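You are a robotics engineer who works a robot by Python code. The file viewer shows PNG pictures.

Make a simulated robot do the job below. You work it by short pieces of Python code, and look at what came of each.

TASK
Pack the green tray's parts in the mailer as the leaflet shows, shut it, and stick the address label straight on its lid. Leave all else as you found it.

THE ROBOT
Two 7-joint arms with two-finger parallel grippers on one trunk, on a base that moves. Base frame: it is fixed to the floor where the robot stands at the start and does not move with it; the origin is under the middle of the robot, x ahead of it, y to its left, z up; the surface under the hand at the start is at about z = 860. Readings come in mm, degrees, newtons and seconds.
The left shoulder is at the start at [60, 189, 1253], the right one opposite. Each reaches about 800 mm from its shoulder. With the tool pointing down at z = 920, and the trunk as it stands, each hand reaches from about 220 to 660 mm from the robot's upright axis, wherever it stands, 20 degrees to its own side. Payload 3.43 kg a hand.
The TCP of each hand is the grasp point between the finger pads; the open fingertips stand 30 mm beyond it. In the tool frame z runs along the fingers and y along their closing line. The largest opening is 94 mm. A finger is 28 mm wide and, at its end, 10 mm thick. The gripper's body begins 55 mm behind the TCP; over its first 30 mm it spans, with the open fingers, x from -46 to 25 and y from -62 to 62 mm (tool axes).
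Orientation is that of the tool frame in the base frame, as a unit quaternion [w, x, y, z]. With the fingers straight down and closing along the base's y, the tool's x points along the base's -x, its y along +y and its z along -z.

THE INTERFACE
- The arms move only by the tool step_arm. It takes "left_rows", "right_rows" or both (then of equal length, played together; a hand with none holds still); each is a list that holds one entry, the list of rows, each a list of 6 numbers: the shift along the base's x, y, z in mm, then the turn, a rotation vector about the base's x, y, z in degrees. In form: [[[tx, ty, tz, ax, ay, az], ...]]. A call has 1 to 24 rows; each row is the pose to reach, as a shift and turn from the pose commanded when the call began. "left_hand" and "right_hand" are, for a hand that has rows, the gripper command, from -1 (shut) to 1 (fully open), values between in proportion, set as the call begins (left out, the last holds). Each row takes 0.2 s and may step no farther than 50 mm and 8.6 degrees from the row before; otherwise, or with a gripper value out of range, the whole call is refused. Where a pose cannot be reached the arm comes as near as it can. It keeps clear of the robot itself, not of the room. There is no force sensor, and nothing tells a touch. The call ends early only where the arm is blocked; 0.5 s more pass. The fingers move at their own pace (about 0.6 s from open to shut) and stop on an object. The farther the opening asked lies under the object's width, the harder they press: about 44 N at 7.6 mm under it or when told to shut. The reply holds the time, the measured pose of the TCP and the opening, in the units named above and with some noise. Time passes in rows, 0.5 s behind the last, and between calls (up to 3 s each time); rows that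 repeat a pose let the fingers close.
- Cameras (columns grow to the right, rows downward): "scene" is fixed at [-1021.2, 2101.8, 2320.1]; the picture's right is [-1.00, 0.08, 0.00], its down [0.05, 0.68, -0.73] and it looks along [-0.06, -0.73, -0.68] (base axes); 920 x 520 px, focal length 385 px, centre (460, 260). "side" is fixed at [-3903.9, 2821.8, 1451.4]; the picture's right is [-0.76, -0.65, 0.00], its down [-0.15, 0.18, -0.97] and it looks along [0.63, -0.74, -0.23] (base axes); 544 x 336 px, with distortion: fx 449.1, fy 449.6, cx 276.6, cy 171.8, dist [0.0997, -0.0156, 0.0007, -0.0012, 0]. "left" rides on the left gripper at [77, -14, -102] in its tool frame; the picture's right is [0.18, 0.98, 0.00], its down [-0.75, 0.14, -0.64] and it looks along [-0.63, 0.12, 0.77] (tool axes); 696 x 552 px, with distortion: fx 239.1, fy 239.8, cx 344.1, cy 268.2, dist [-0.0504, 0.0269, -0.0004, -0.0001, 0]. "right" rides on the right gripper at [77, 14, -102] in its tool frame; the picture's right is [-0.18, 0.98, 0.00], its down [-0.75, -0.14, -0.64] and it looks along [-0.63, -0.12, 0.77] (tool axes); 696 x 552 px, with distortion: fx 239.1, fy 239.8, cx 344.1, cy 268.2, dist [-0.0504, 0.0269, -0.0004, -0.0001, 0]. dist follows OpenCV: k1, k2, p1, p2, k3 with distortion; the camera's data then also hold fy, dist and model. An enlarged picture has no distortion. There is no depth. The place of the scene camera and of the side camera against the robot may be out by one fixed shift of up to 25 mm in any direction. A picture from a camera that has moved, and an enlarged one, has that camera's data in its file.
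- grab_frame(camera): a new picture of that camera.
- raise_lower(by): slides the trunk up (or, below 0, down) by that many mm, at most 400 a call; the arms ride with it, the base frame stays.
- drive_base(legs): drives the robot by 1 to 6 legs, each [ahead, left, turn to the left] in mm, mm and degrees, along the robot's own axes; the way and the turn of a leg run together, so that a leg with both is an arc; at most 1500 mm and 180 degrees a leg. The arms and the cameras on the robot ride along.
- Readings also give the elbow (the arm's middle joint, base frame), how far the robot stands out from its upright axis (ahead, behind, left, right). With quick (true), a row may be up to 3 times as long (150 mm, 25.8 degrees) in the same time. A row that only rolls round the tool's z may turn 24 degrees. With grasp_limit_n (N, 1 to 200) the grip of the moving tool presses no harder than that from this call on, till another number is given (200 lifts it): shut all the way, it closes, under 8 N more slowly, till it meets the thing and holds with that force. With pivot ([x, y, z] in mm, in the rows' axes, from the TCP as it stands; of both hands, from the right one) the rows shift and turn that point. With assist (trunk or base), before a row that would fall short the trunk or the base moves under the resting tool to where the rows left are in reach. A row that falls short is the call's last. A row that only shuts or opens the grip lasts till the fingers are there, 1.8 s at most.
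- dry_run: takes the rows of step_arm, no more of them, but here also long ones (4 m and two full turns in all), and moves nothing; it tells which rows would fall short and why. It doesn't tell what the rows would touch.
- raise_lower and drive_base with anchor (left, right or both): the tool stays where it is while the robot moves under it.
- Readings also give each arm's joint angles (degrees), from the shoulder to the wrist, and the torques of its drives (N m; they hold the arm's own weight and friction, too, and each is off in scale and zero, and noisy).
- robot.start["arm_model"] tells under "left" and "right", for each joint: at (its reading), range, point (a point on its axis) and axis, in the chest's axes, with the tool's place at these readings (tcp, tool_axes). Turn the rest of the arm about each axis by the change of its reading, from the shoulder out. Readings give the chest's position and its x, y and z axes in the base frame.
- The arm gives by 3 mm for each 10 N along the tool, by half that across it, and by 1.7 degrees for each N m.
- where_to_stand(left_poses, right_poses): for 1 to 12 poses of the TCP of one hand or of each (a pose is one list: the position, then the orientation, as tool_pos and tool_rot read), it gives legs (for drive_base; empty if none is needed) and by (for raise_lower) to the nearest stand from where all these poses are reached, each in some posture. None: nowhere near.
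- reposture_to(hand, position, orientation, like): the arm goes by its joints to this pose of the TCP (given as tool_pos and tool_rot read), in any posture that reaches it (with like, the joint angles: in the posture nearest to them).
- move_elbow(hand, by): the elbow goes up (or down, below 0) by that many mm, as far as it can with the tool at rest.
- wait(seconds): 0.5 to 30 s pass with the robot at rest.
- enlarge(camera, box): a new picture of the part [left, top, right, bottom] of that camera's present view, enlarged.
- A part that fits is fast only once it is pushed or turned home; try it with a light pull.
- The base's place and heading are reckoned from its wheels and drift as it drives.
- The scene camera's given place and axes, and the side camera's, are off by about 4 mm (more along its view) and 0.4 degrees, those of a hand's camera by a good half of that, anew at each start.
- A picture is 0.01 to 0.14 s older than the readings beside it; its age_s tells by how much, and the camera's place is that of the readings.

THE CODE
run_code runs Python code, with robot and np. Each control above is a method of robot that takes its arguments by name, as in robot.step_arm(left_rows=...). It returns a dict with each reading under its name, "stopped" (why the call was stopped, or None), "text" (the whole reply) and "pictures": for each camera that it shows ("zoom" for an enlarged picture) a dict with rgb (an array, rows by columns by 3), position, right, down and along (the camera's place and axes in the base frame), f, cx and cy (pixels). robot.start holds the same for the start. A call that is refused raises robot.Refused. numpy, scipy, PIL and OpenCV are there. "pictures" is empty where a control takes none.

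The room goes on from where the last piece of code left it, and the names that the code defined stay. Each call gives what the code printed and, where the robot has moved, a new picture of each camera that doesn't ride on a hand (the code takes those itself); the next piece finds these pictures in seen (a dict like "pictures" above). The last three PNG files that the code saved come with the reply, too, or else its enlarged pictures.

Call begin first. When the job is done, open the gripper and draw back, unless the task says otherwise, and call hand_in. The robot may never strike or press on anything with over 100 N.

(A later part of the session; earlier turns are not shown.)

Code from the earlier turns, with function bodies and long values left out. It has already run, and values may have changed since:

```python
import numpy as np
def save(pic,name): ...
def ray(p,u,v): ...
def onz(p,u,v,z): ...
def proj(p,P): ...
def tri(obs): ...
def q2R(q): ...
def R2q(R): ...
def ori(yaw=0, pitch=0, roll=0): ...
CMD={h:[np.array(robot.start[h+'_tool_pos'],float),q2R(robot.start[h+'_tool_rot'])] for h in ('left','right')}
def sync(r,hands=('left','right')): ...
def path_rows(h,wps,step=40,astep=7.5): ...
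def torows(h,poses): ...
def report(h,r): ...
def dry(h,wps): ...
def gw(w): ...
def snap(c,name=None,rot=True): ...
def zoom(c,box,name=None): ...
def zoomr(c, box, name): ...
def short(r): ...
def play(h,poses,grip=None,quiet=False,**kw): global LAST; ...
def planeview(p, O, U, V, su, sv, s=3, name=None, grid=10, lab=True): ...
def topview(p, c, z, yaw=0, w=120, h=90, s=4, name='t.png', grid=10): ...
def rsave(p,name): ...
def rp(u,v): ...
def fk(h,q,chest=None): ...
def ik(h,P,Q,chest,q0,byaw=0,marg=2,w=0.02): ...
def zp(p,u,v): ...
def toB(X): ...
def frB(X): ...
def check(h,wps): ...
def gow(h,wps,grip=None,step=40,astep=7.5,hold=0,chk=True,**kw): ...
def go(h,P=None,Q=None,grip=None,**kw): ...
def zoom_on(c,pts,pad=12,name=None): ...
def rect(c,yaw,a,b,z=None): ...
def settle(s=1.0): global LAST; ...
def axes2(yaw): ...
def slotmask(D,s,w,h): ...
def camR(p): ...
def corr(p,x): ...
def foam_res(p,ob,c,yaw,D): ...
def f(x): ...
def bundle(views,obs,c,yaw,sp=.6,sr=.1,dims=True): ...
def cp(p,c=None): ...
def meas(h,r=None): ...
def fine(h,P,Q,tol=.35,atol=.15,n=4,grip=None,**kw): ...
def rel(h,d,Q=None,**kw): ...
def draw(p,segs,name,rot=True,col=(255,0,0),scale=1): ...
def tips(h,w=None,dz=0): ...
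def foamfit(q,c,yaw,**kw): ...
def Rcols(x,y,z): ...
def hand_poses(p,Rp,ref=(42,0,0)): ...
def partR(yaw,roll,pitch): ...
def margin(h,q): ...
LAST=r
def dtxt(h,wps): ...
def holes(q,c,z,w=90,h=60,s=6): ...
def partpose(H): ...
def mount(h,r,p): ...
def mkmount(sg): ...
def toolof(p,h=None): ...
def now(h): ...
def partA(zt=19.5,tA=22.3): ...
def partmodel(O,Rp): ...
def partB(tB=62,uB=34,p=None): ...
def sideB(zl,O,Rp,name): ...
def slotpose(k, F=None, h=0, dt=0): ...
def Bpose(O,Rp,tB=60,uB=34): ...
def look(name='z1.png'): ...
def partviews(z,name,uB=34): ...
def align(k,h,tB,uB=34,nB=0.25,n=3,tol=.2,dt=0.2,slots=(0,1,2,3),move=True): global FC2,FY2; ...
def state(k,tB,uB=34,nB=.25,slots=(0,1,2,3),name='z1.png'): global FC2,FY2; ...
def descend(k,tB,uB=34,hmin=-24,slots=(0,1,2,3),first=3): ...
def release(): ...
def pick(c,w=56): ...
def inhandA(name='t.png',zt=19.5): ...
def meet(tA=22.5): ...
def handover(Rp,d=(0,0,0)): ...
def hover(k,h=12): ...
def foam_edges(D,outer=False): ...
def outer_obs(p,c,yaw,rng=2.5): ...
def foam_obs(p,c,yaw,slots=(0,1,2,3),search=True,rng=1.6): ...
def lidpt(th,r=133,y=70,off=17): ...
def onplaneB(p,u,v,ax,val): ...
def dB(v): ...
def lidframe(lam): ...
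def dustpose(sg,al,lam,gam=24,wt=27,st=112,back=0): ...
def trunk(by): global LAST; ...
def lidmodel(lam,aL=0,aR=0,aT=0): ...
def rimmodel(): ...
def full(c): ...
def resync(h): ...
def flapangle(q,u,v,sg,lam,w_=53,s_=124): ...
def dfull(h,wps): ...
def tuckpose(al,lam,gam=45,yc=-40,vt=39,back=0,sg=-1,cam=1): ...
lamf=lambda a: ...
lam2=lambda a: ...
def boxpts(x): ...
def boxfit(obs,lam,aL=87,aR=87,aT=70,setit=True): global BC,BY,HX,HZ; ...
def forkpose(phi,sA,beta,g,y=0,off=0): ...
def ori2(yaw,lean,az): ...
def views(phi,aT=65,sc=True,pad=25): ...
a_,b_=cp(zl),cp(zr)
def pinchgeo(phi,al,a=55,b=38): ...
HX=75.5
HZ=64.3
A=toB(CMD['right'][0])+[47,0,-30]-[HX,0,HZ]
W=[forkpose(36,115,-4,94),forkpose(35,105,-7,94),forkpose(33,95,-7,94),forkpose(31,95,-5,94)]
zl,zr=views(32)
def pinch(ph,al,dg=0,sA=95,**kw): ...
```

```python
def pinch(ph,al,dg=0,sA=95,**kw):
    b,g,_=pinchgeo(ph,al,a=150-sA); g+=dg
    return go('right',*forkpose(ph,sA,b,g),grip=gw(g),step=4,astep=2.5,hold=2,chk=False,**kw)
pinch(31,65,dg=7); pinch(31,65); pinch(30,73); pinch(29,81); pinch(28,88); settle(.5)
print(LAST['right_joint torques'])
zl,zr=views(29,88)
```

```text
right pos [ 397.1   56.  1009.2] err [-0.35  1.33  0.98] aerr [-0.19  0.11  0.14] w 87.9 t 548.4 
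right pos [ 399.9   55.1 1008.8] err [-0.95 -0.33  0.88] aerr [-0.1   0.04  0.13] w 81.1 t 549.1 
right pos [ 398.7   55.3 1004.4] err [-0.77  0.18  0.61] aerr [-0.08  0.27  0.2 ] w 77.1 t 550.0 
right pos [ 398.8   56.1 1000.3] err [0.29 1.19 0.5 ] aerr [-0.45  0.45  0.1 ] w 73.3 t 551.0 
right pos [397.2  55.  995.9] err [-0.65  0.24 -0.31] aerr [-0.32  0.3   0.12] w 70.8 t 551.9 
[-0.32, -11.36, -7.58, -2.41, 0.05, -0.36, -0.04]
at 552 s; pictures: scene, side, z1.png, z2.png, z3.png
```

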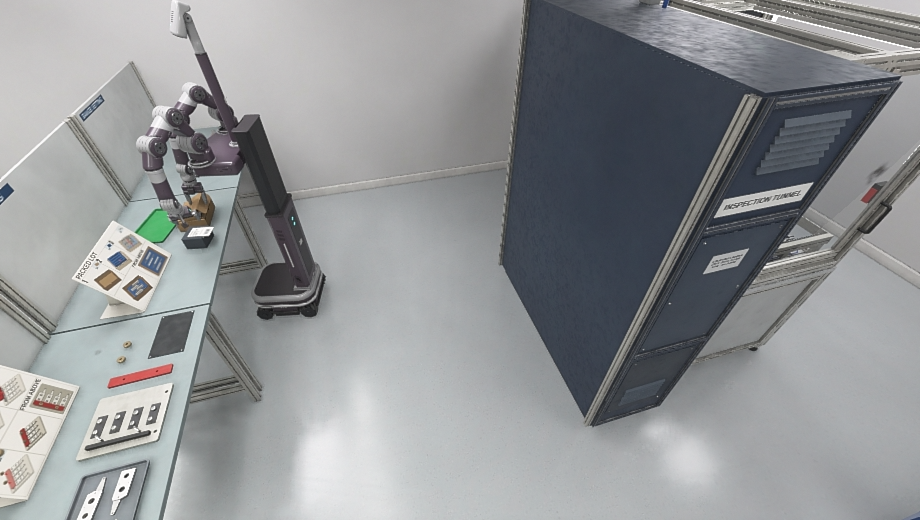

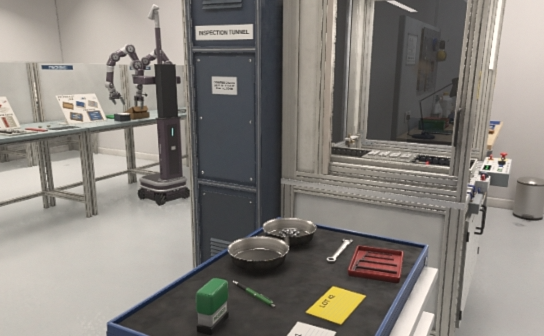

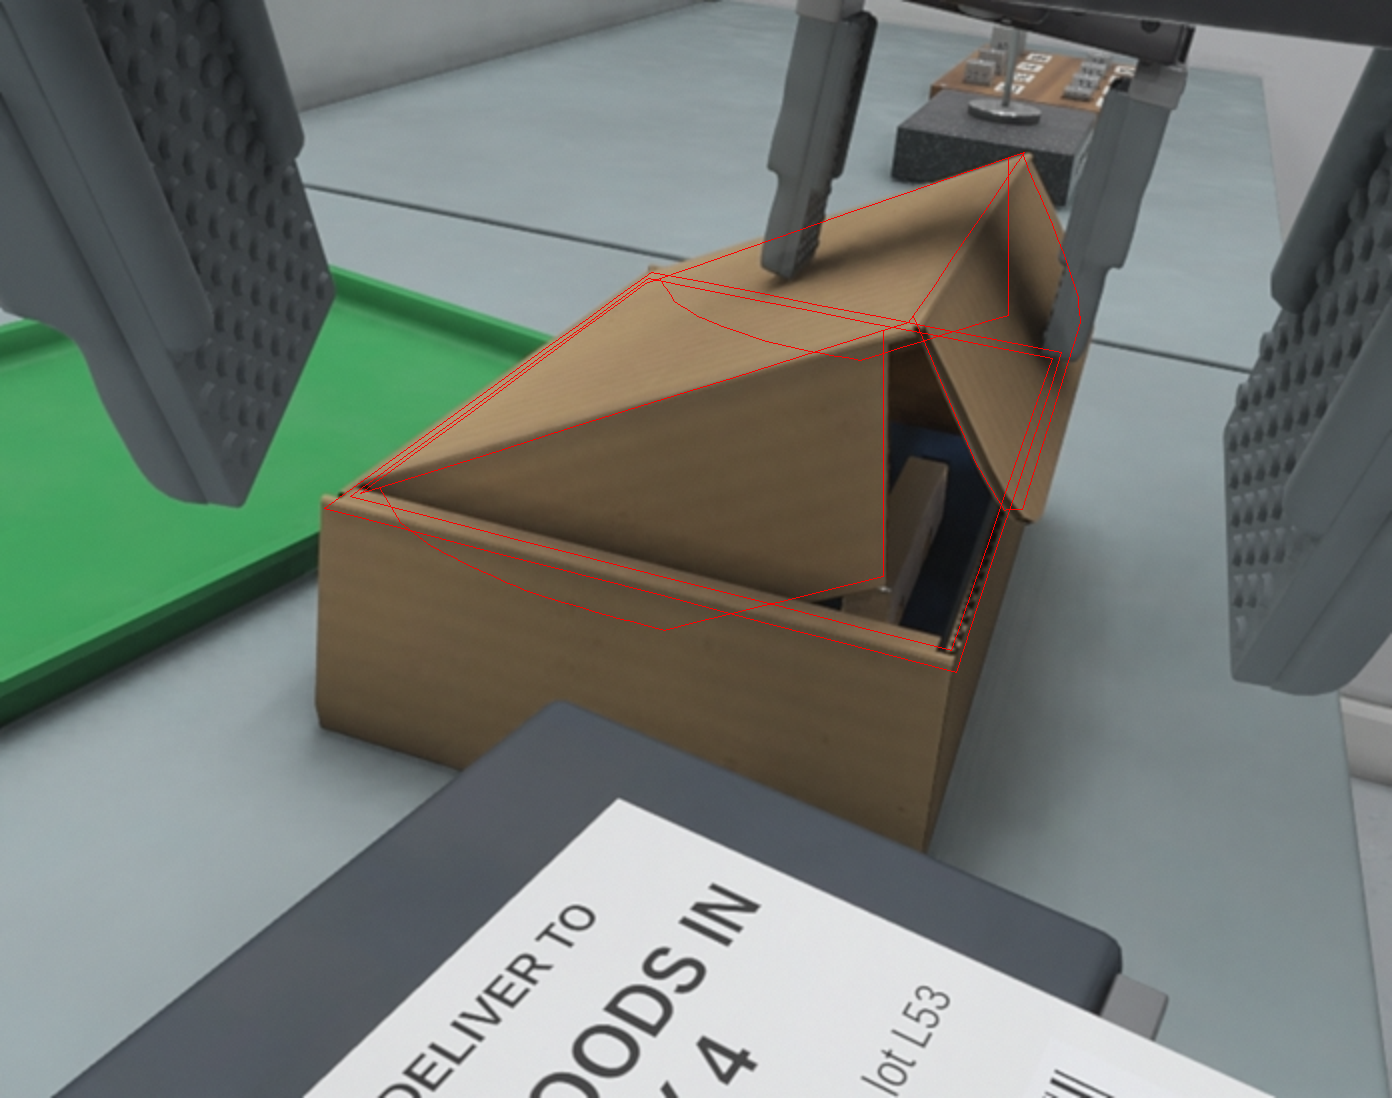

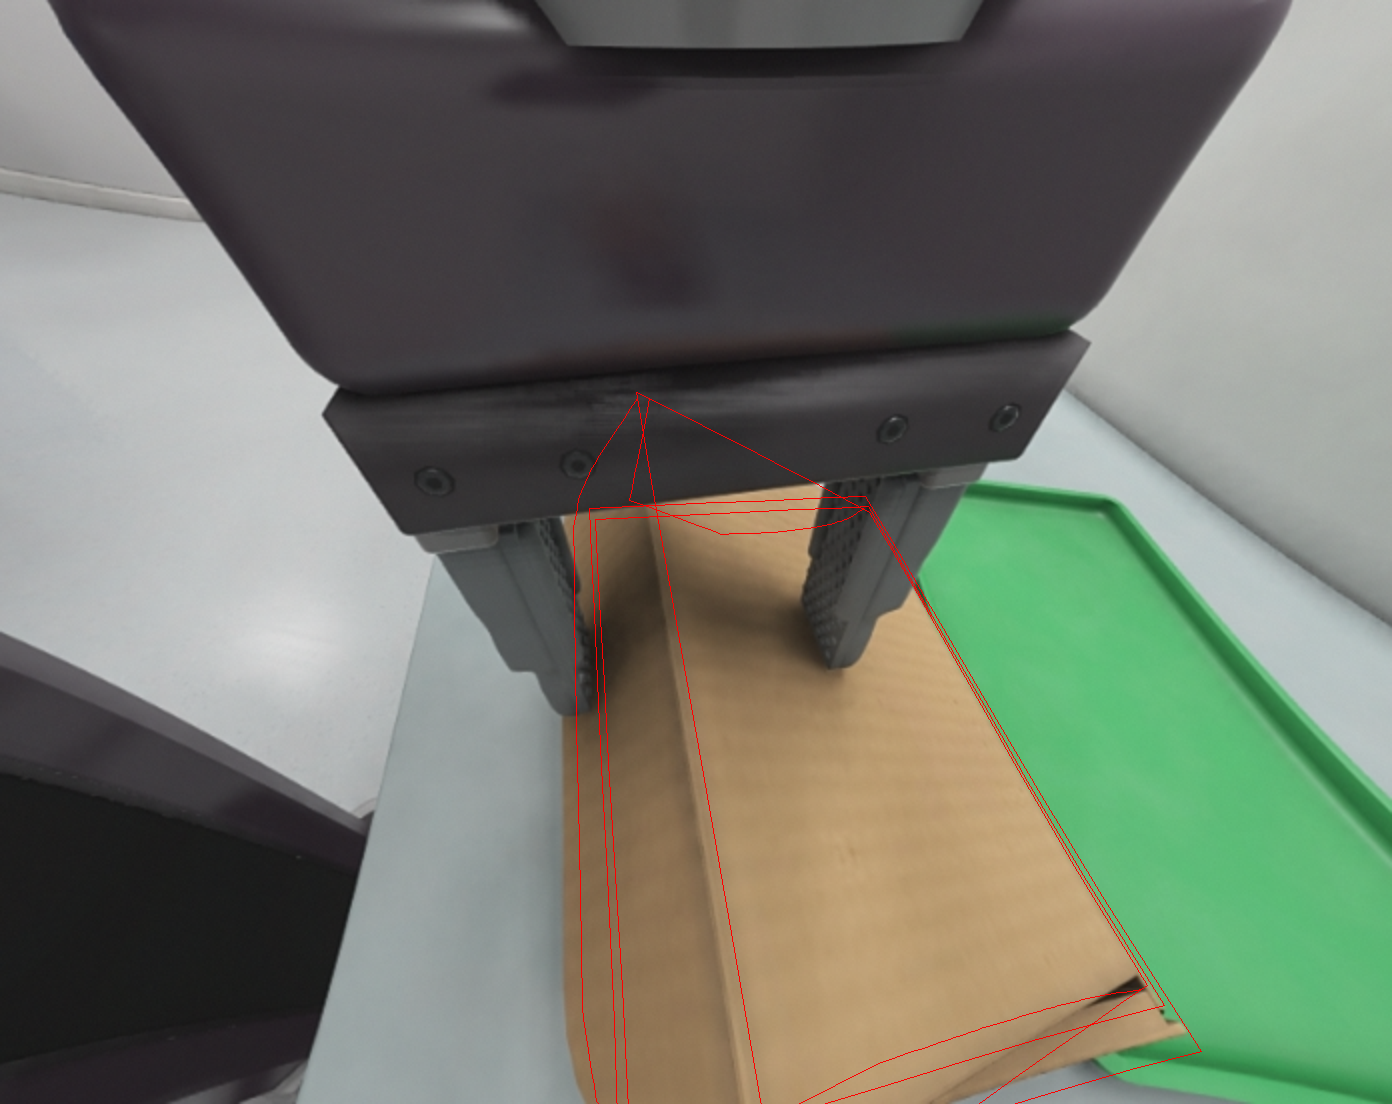

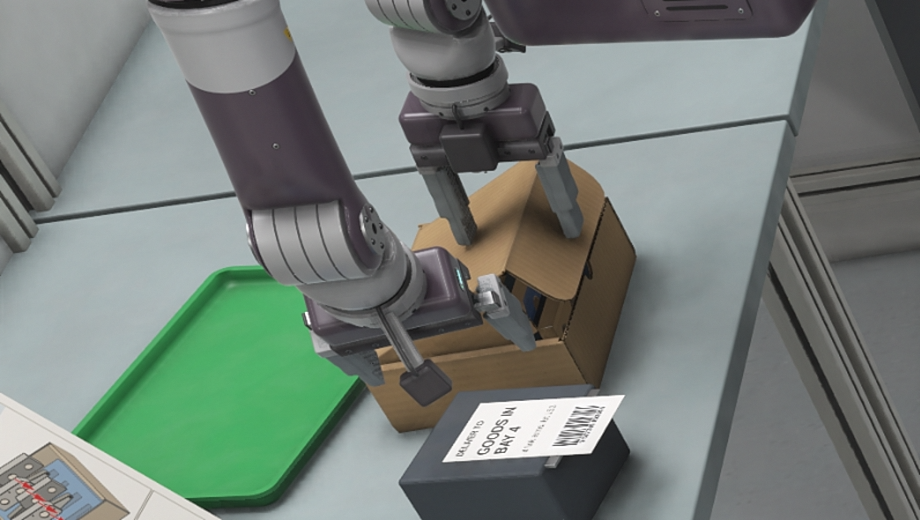

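```python
pinch(28,95); pinch(28,102); pinch(28,108); settle(.5)
print(LAST['right_joint torques'])
def views2(phi,aT):
    M=lidmodel(phi-90,87,87,aT)+rimmodel()
    zl=zoom_on('left',np.array([frB(p) for p in [(-95,115,40),(-95,-115,60),(-20,115,40),(-20,-115,140),(-95,-115,140)]]),pad=8); draw(cp(zl),[],'z1.png',scale=2)
    zr=zoom_on('right',np.array([frB(p) for p in [(-100,60,60),(-100,-120,60),(0,-120,100),(0,60,100)]]),pad=8); draw(cp(zr),[],'z2.png',scale=2)
    zoom('scene',[170,180,225,235],'z3.png'); return zl,zr
zl,zr=views2(28,105)
```

```text
right pos [397.4  56.2 996.1] err [-1.27  1.26  1.16] aerr [-0.41  0.14  0.21] w 67.0 t 553.1 
right pos [398.2  55.5 994.1] err [-1.48  0.33  0.21] aerr [-0.11  0.45  0.17] w 63.1 t 553.9 
right pos [398.8  56.9 993.8] err [-1.91  1.5   0.61] aerr [-0.53  0.55 -0.02] w 59.0 t 554.7 
[-0.34, -10.62, -7.54, -3.19, -0.11, -0.22, -0.02]
at 555 s; pictures: scene, side, z1.png, z2.png, z3.png
```

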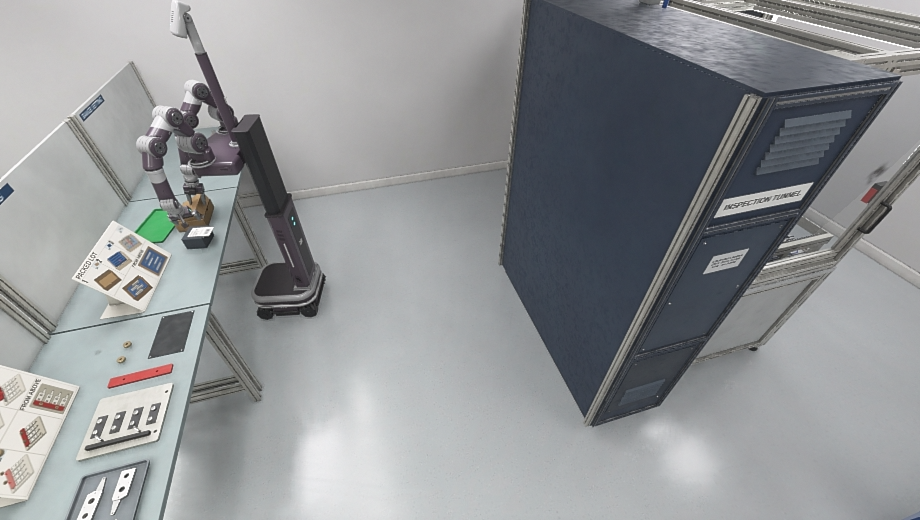

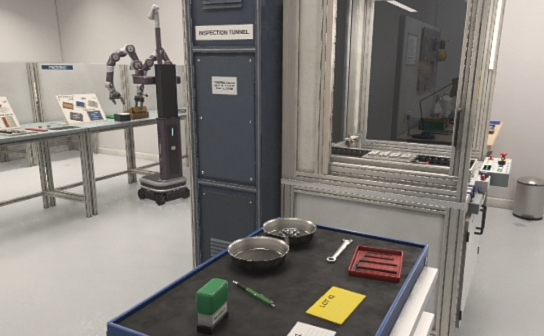

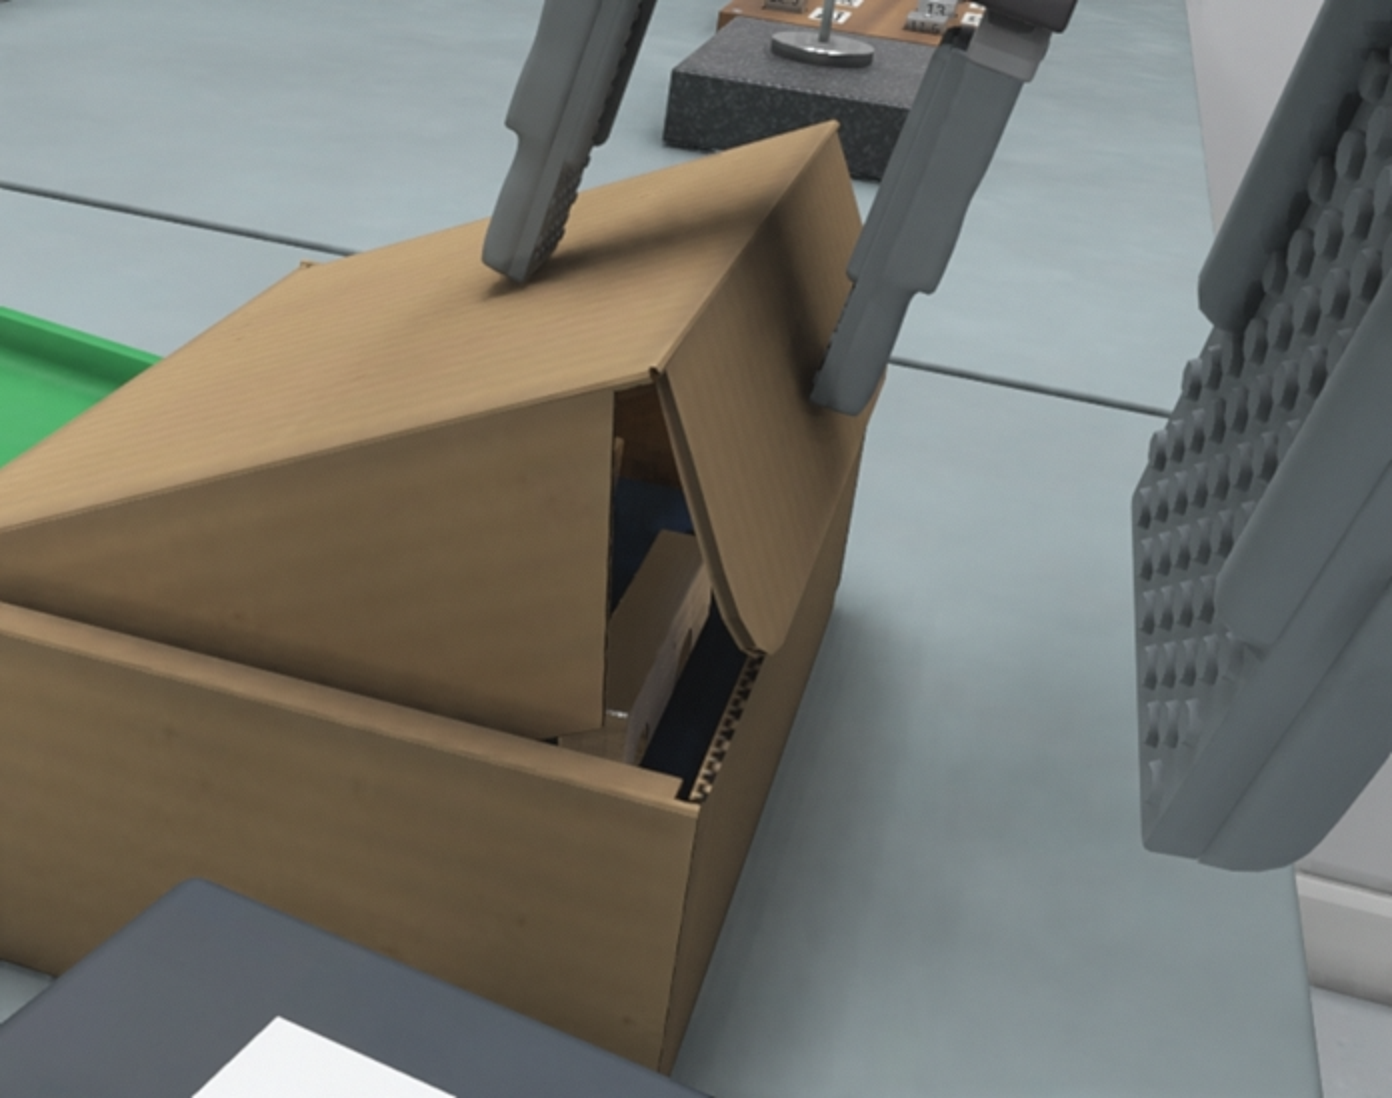

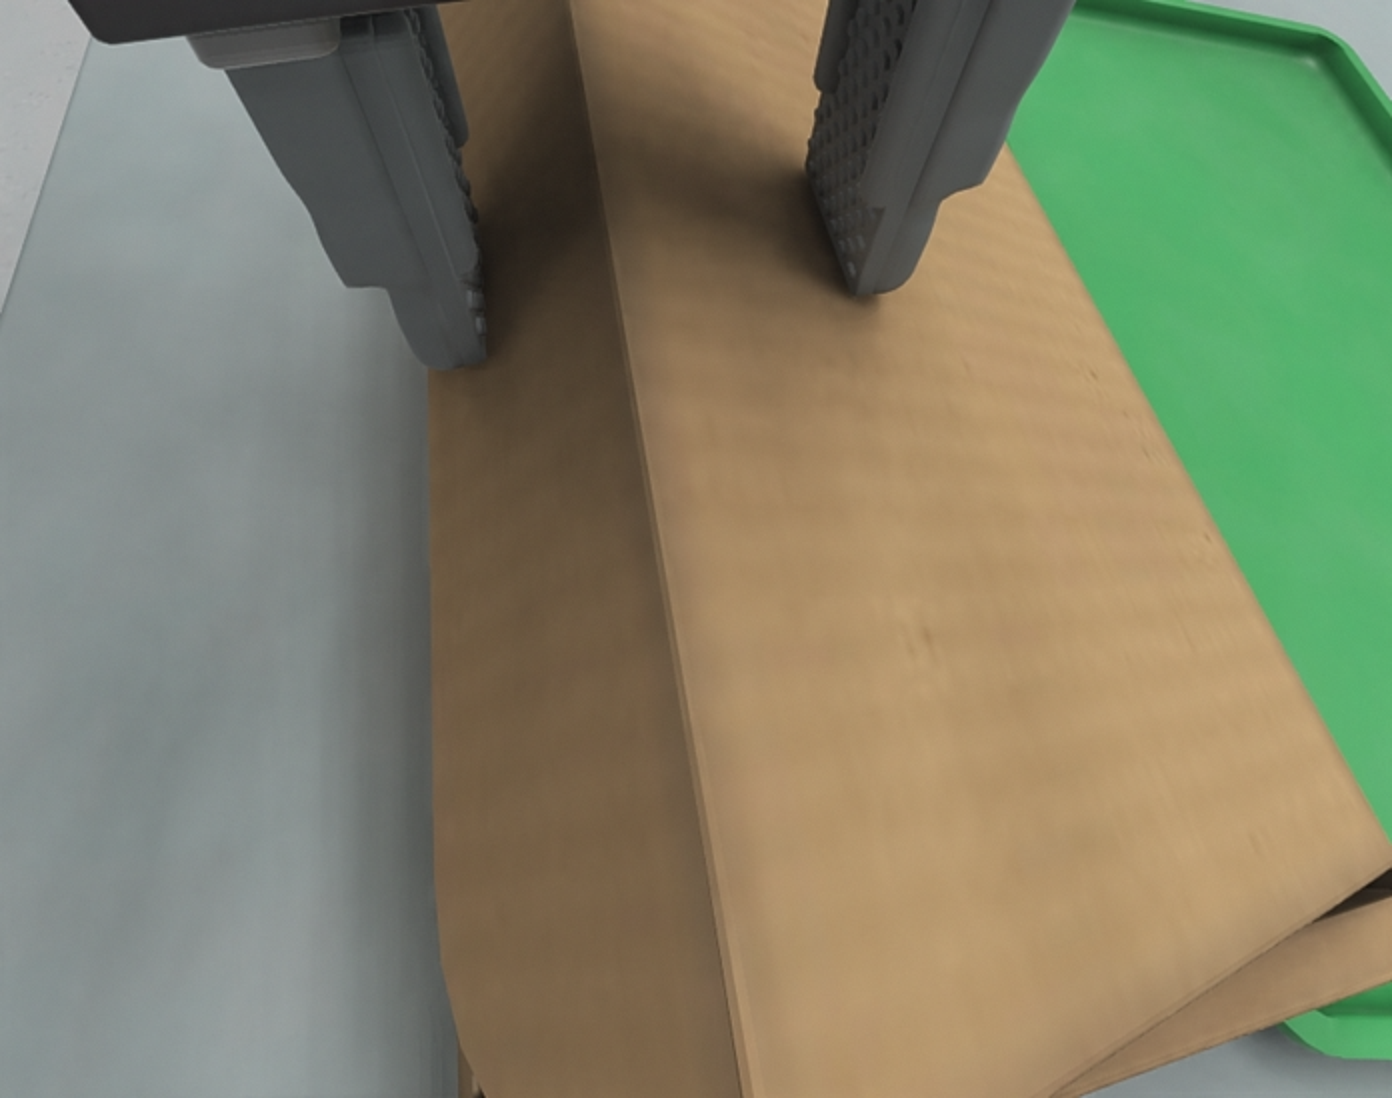

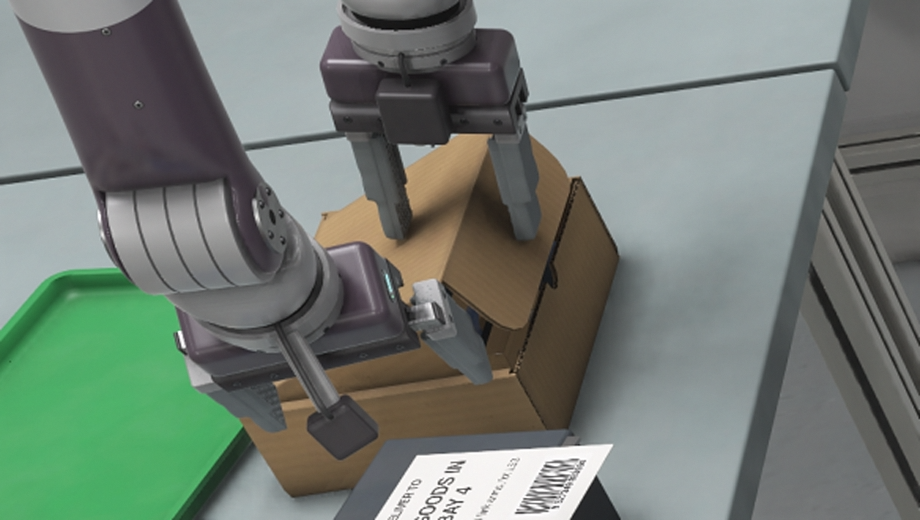

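```python
a_=cp(zl)
x=boxfit([(a_,'FL',698,812),(a_,'BR',303,263),(a_,'DL',603,727),(a_,'CL',655,372),(a_,'CR',836,123),(a_,'TL',768,652),(a_,'SL',712,572)],-62,aT=95,setit=False)
draw(a_,lidmodel(x[5],87,87,x[8])+rimmodel()+tips('right'),'z1.png',scale=2)
P,R=now('right'); w=LAST['right_gripper_width']
for s_ in (1,-1): print(toB(P+R.apply([0,s_*w/2,30]))-[HX,0,HZ])
```

```text
[451.31  63.48  12.1   74.19  64.21 -63.72  85.41  87.    94.56] [('FL', 0.3), ('BR', 0.6), ('DL', 0.6), ('CL', 0.2), ('CR', 0.8), ('TL', 1.9), ('SL', 0.9)]
[-141.54    0.88   34.52]
[-83.72   1.01  46.72]
at 555 s; pictures: z1.png
```

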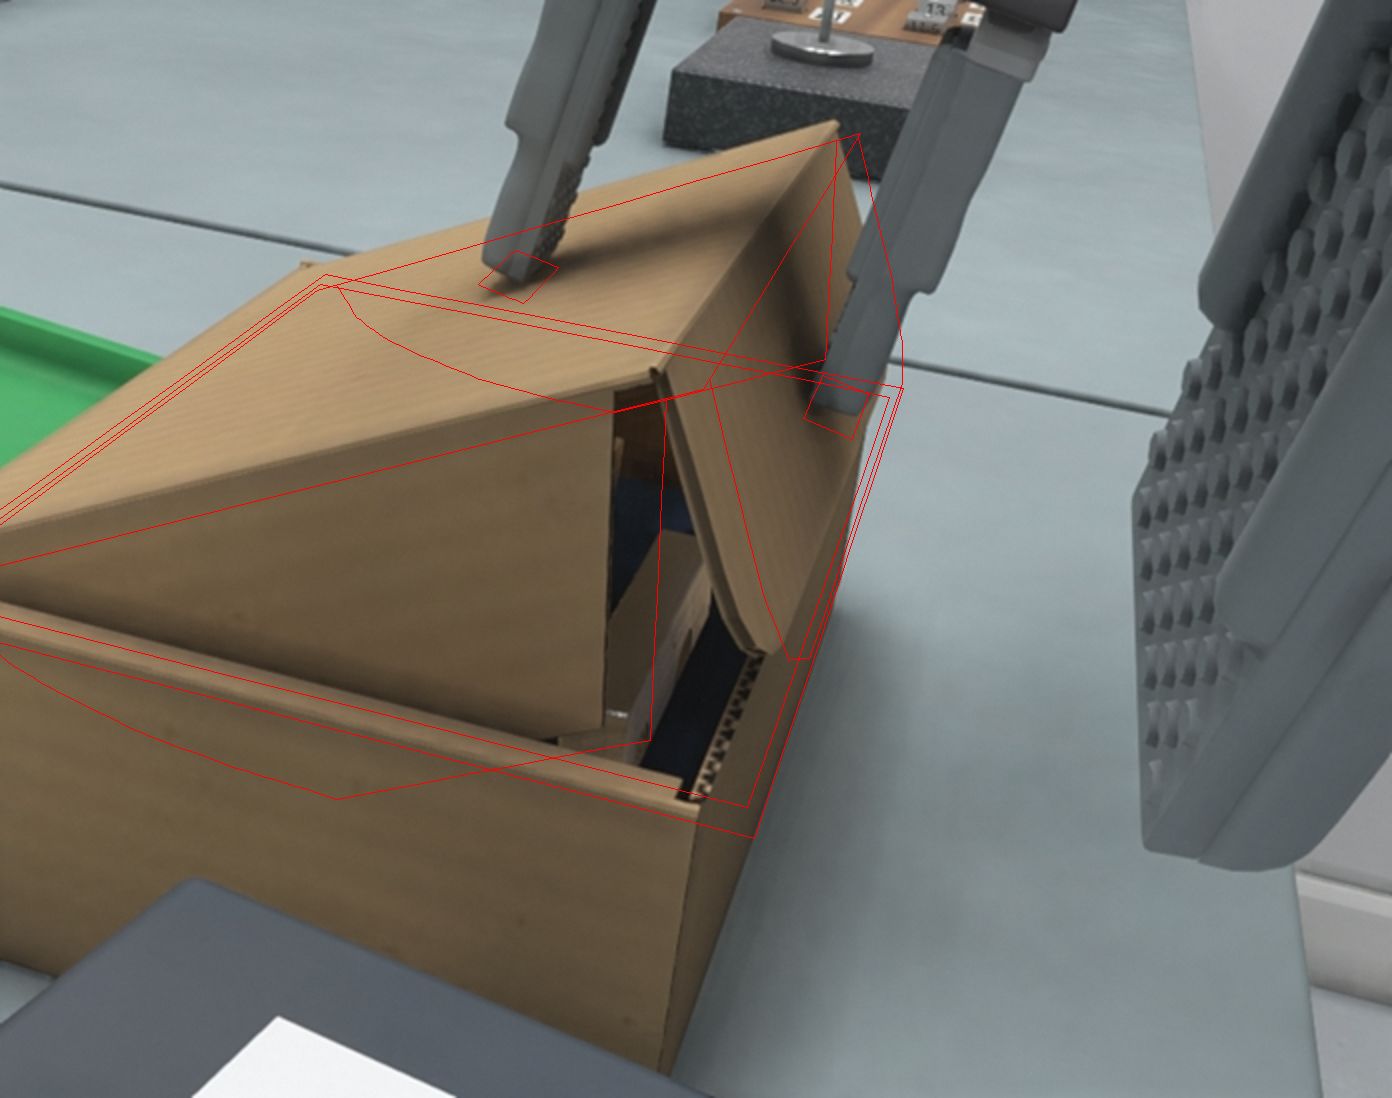

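```python
BC=np.array([x[0]-1,x[1],860]); BY=x[2]; HX=75; resync('left')
Qs=ori(BY-90)
W=[((400,280,1050),ori(BY-90,10)),((540,220,1020),Qs),(frB((100,5,140)),Qs),(frB((98,5,76)),Qs)]
print(dfull('left',W+[(frB((70,5,76)),Qs)]))
gow('left',W,grip=-1,step=25,astep=6,hold=2,grasp_limit_n=200); settle(.5)
zl=full('left'); draw(cp(zl),lidmodel(-63.7,87,87,95)+rimmodel(),'z1.png',scale=2)
zoom('scene',[150,170,230,245],'z3.png'); print(LAST['left_joint torques'])
```

```text
every row is in reach
left pos [545.1  89.9 933.3] err [ 0.02  1.   -2.7 ] aerr [-0.03  0.32 -0.08] w 0.0 t 560.2 
[-0.08, -15.44, -5.89, -1.6, 0.0, 0.03, 0.01]
at 561 s; pictures: scene, side, z1.png, z3.png
```

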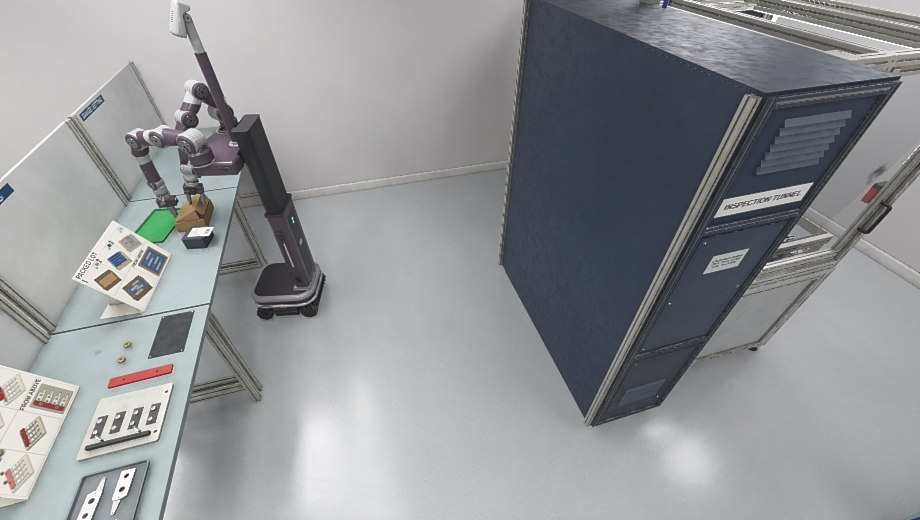

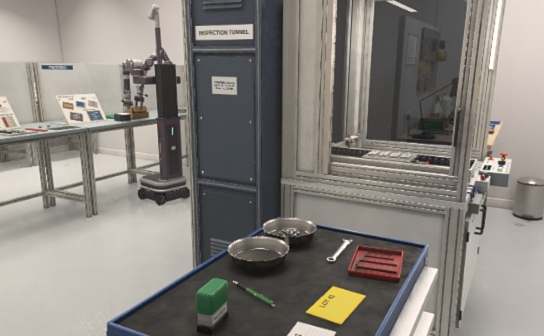

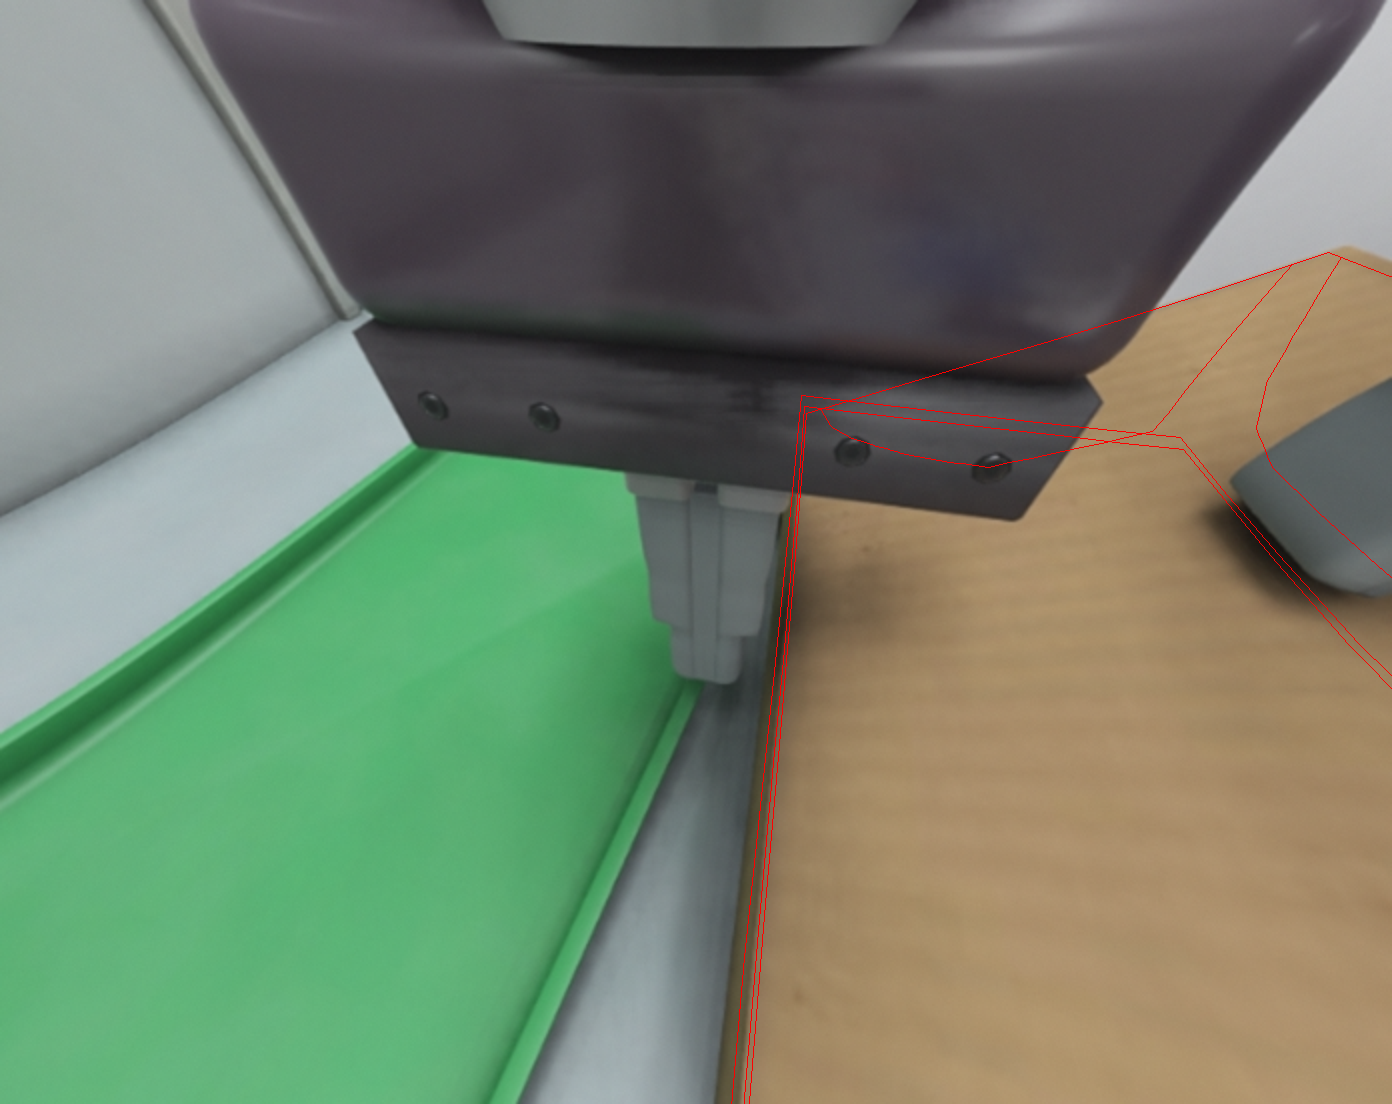

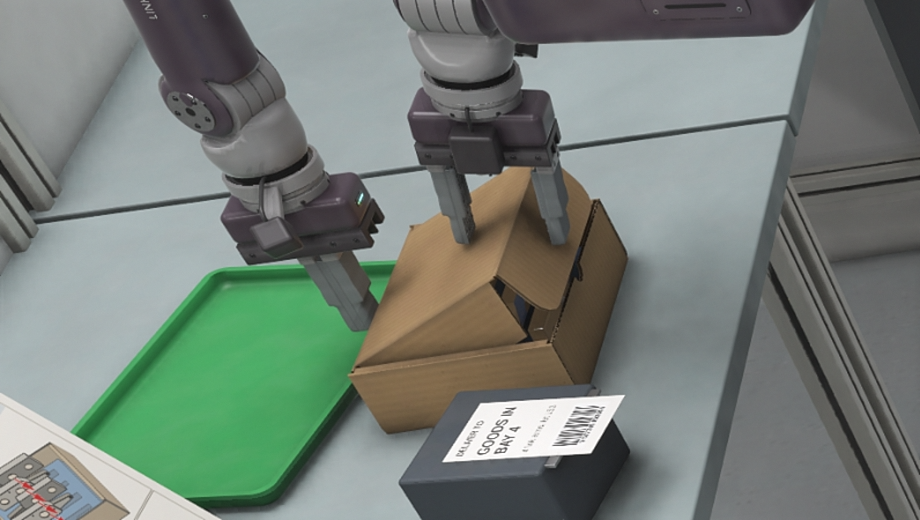

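```python
def views3():
    zr=zoom_on('right',np.array([frB(p) for p in [(-110,60,60),(-110,-120,60),(-10,-120,100),(-10,60,100)]]),pad=8); draw(cp(zr),[],'z2.png',scale=2)
    zoom('scene',[170,180,225,235],'z3.png'); return zr
rel('left',dB((-8,0,2)),step=3,hold=1); print(LAST['left_joint torques'])
rel('left',dB((-7,0,0)),step=1.5,hold=2); print(LAST['left_joint torques'],LAST['right_joint torques']); settle(.5)
zr=views3()
```

```text
left pos [536.6  87.3 934.7] err [-0.66  0.07 -3.3 ] aerr [-0.03  0.32 -0.08] w 0.0 t 562.2 
[0.21, -15.07, -5.75, -1.5, 0.04, 0.0, 0.01]
left pos [533.   85.  937.4] err [ 2.58 -0.76 -0.6 ] aerr [-0.14 -0.18 -0.08] w 0.0 t 563.7 
[-1.21, -12.82, -3.58, 1.46, 0.13, 0.82, 0.01] [-0.14, -10.24, -7.19, -2.7, -0.14, 0.18, -0.08]
at 564 s; pictures: scene, side, z2.png, z3.png
```

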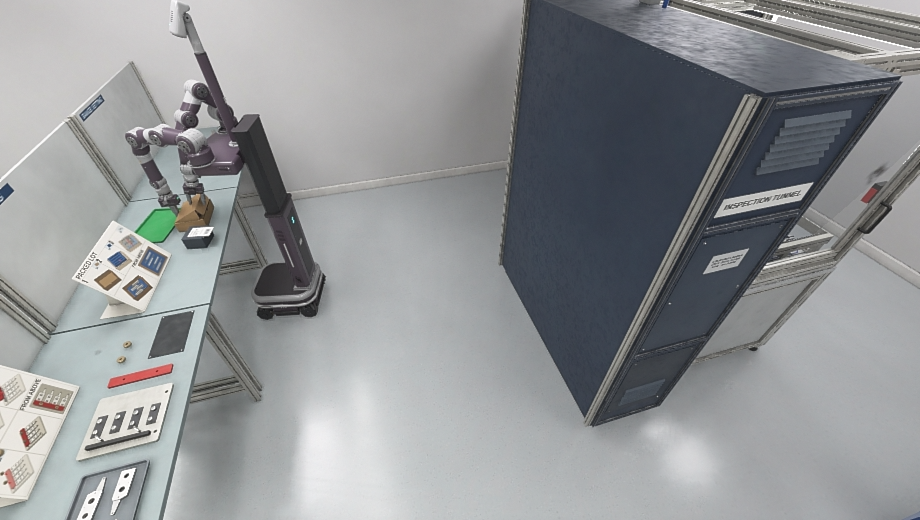

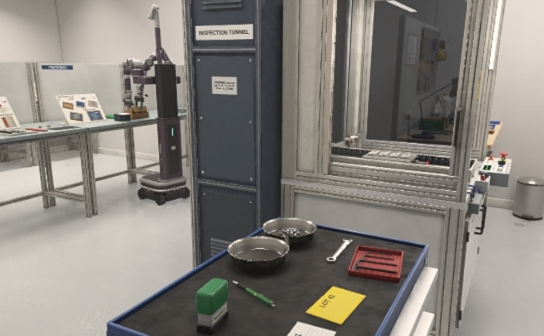

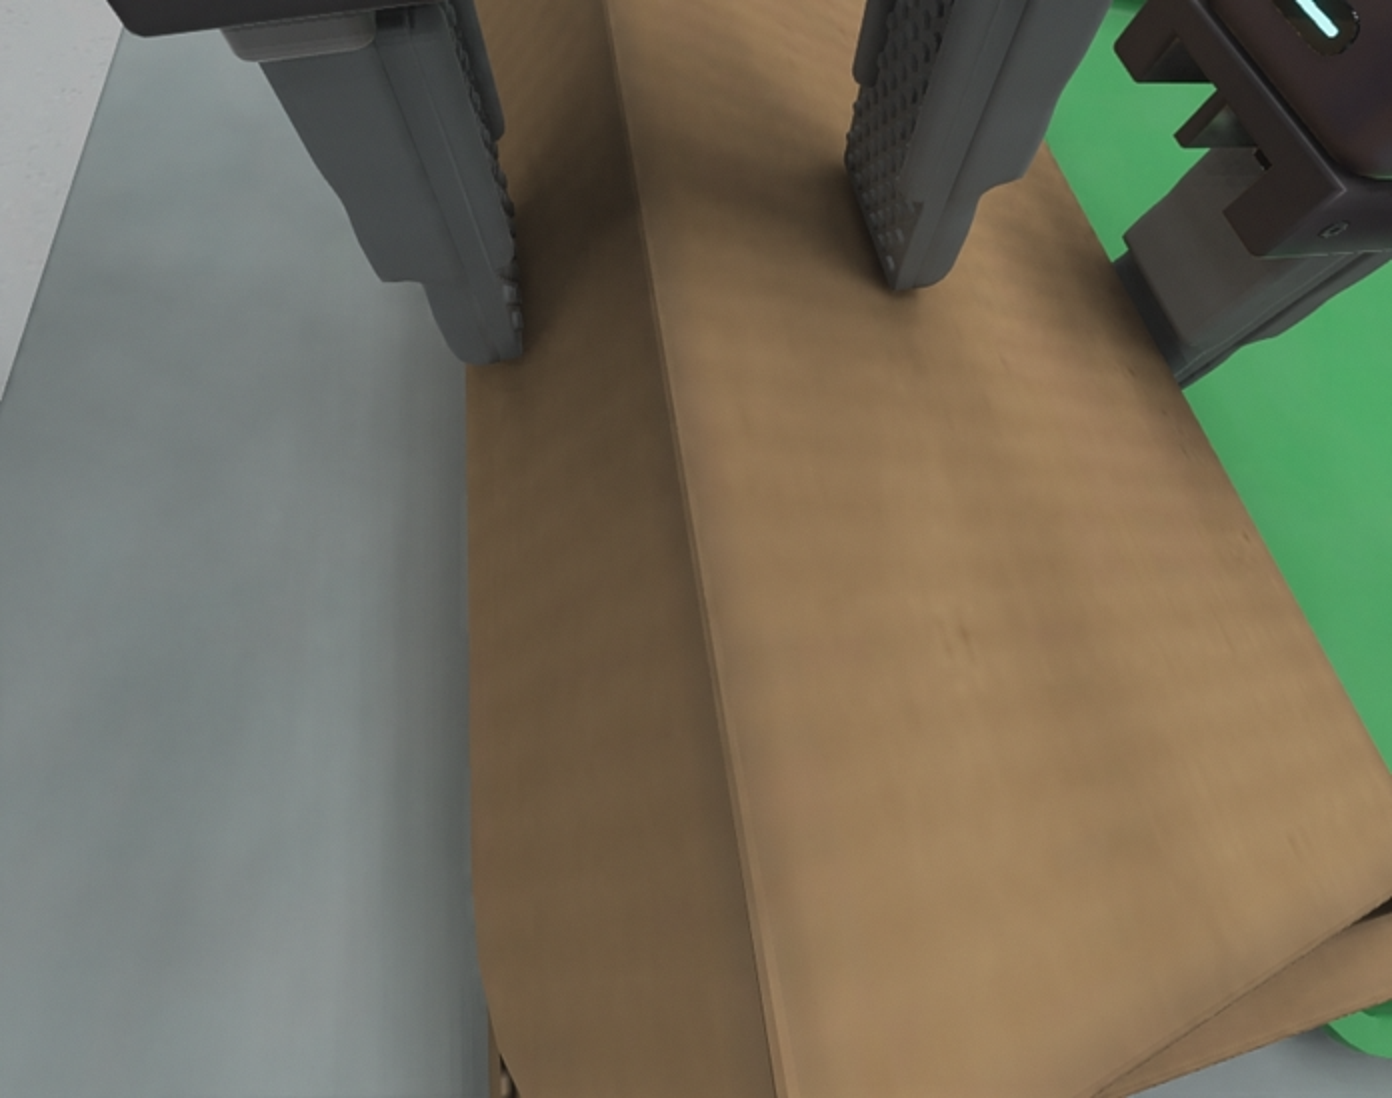

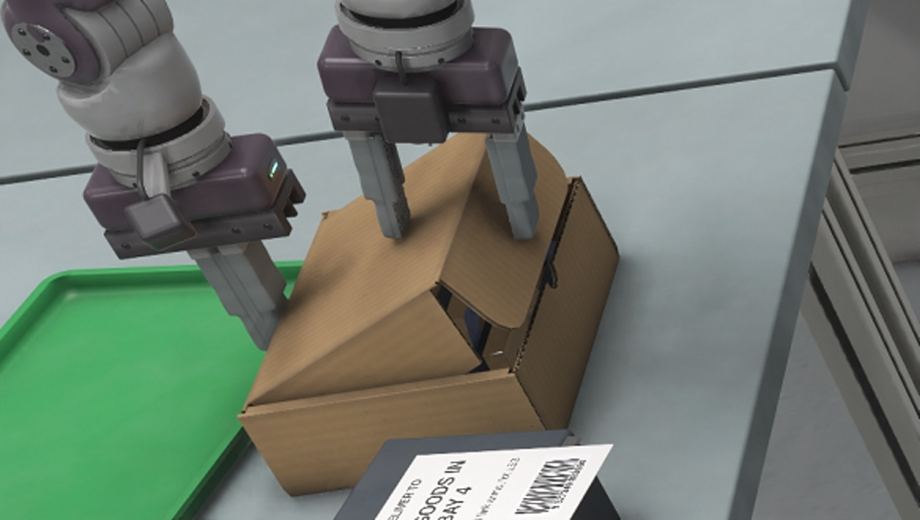

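```python
print(BC,BY,HX,HZ)
print({h:(CMD[h]) for h in CMD})
views3()
```

```text
[450.31  63.48 860.  ] 12.09511286441636 75 64.3
{'left': [array([530.42,  85.76, 938.  ]), Rotation.from_matrix(array([[-0.21,  0.98,  0.  ],
                            [ 0.98,  0.21,  0.  ],
                            [ 0.  ,  0.  , -1.  ]]))], 'right': [array([400.71,  55.4 , 993.19]), Rotation.from_matrix(array([[ 0.22, -0.95,  0.21],
                            [-0.98, -0.21,  0.05],
                            [ 0.  , -0.22, -0.98]]))]}
at 564 s; pictures: z2.png, z3.png
```

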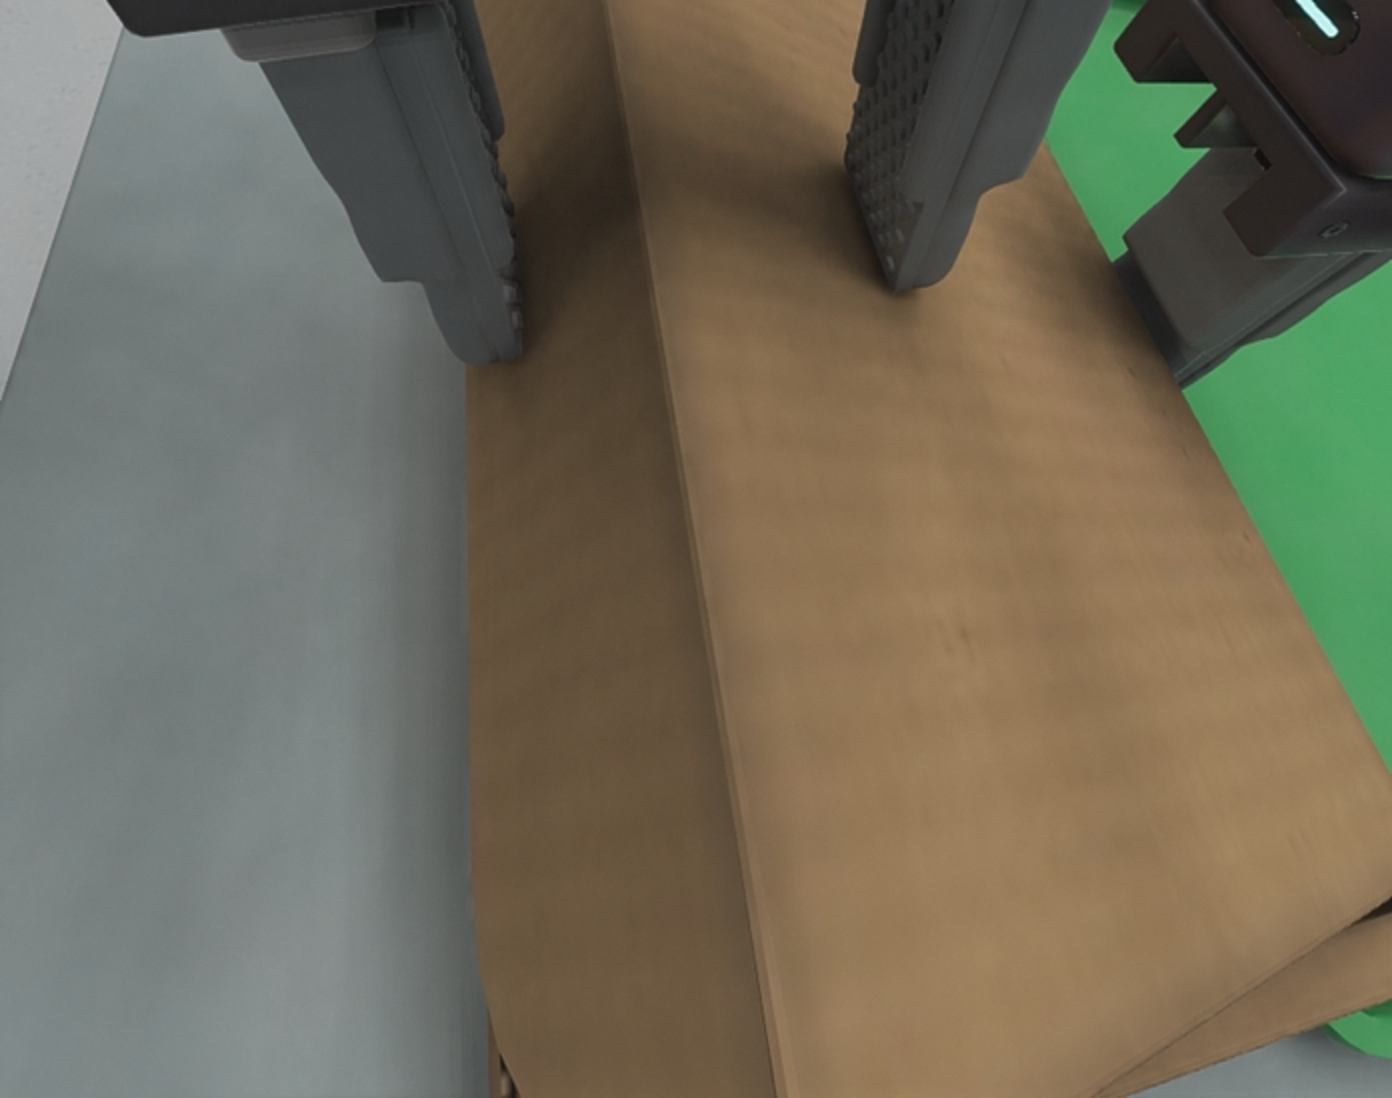

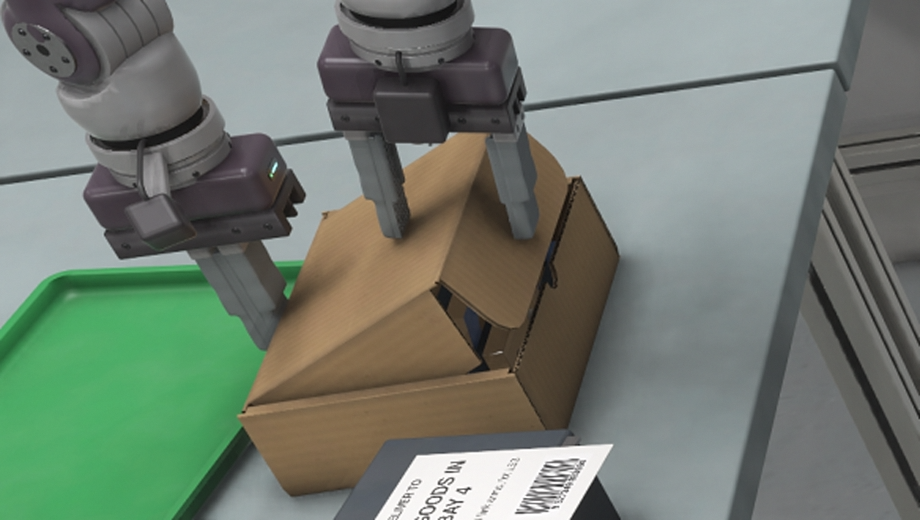

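```python
b,g,tip=pinchgeo(28,108,a=55); P,Q=forkpose(28,95,b,g)
print(b,g,tip,P,CMD['right'][0],toB(P),toB(CMD['right'][0]))
print(meas('right'),meas('left'))
rel('right',dB((4,0,0)),step=2,hold=2,chk=False)
print(meas('right'),meas('left'))
views3()
```

```text
12.455473529610272 58.724307642012754 [-142.17   15.27] [407.95  54.4  993.19] [400.71  55.4  993.19] [-43.32   0.   133.19] [-50.19   2.49 133.19]
(array([401.4,  56.4, 994.4]), Rotation.from_matrix(array([[ 0.22, -0.96,  0.2 ],
                            [-0.98, -0.21,  0.04],
                            [ 0.  , -0.2 , -0.98]]))) (array([533. ,  85. , 937.4]), Rotation.from_matrix(array([[-0.21,  0.98,  0.  ],
                            [ 0.98,  0.21, -0.  ],
                            [-0.  ,  0.  , -1.  ]])))
right pos [402.9  55.8 995.4] err [-1.72 -0.43  2.21] aerr [-0.37  0.57 -0.  ] w 59.3 t 565.1 
(array([402.9,  55.8, 995.4]), Rotation.from_matrix(array([[ 0.22, -0.96,  0.2 ],
                            [-0.98, -0.21,  0.04],
                            [ 0.  , -0.2 , -0.98]]))) (array([532.6,  85. , 937.4]), Rotation.from_matrix(array([[-0.21,  0.98,  0.  ],
                            [ 0.98,  0.21, -0.  ],
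                            [-0.  ,  0.  , -1.  ]])))
at 565 s; pictures: scene, side, z2.png, z3.png
```

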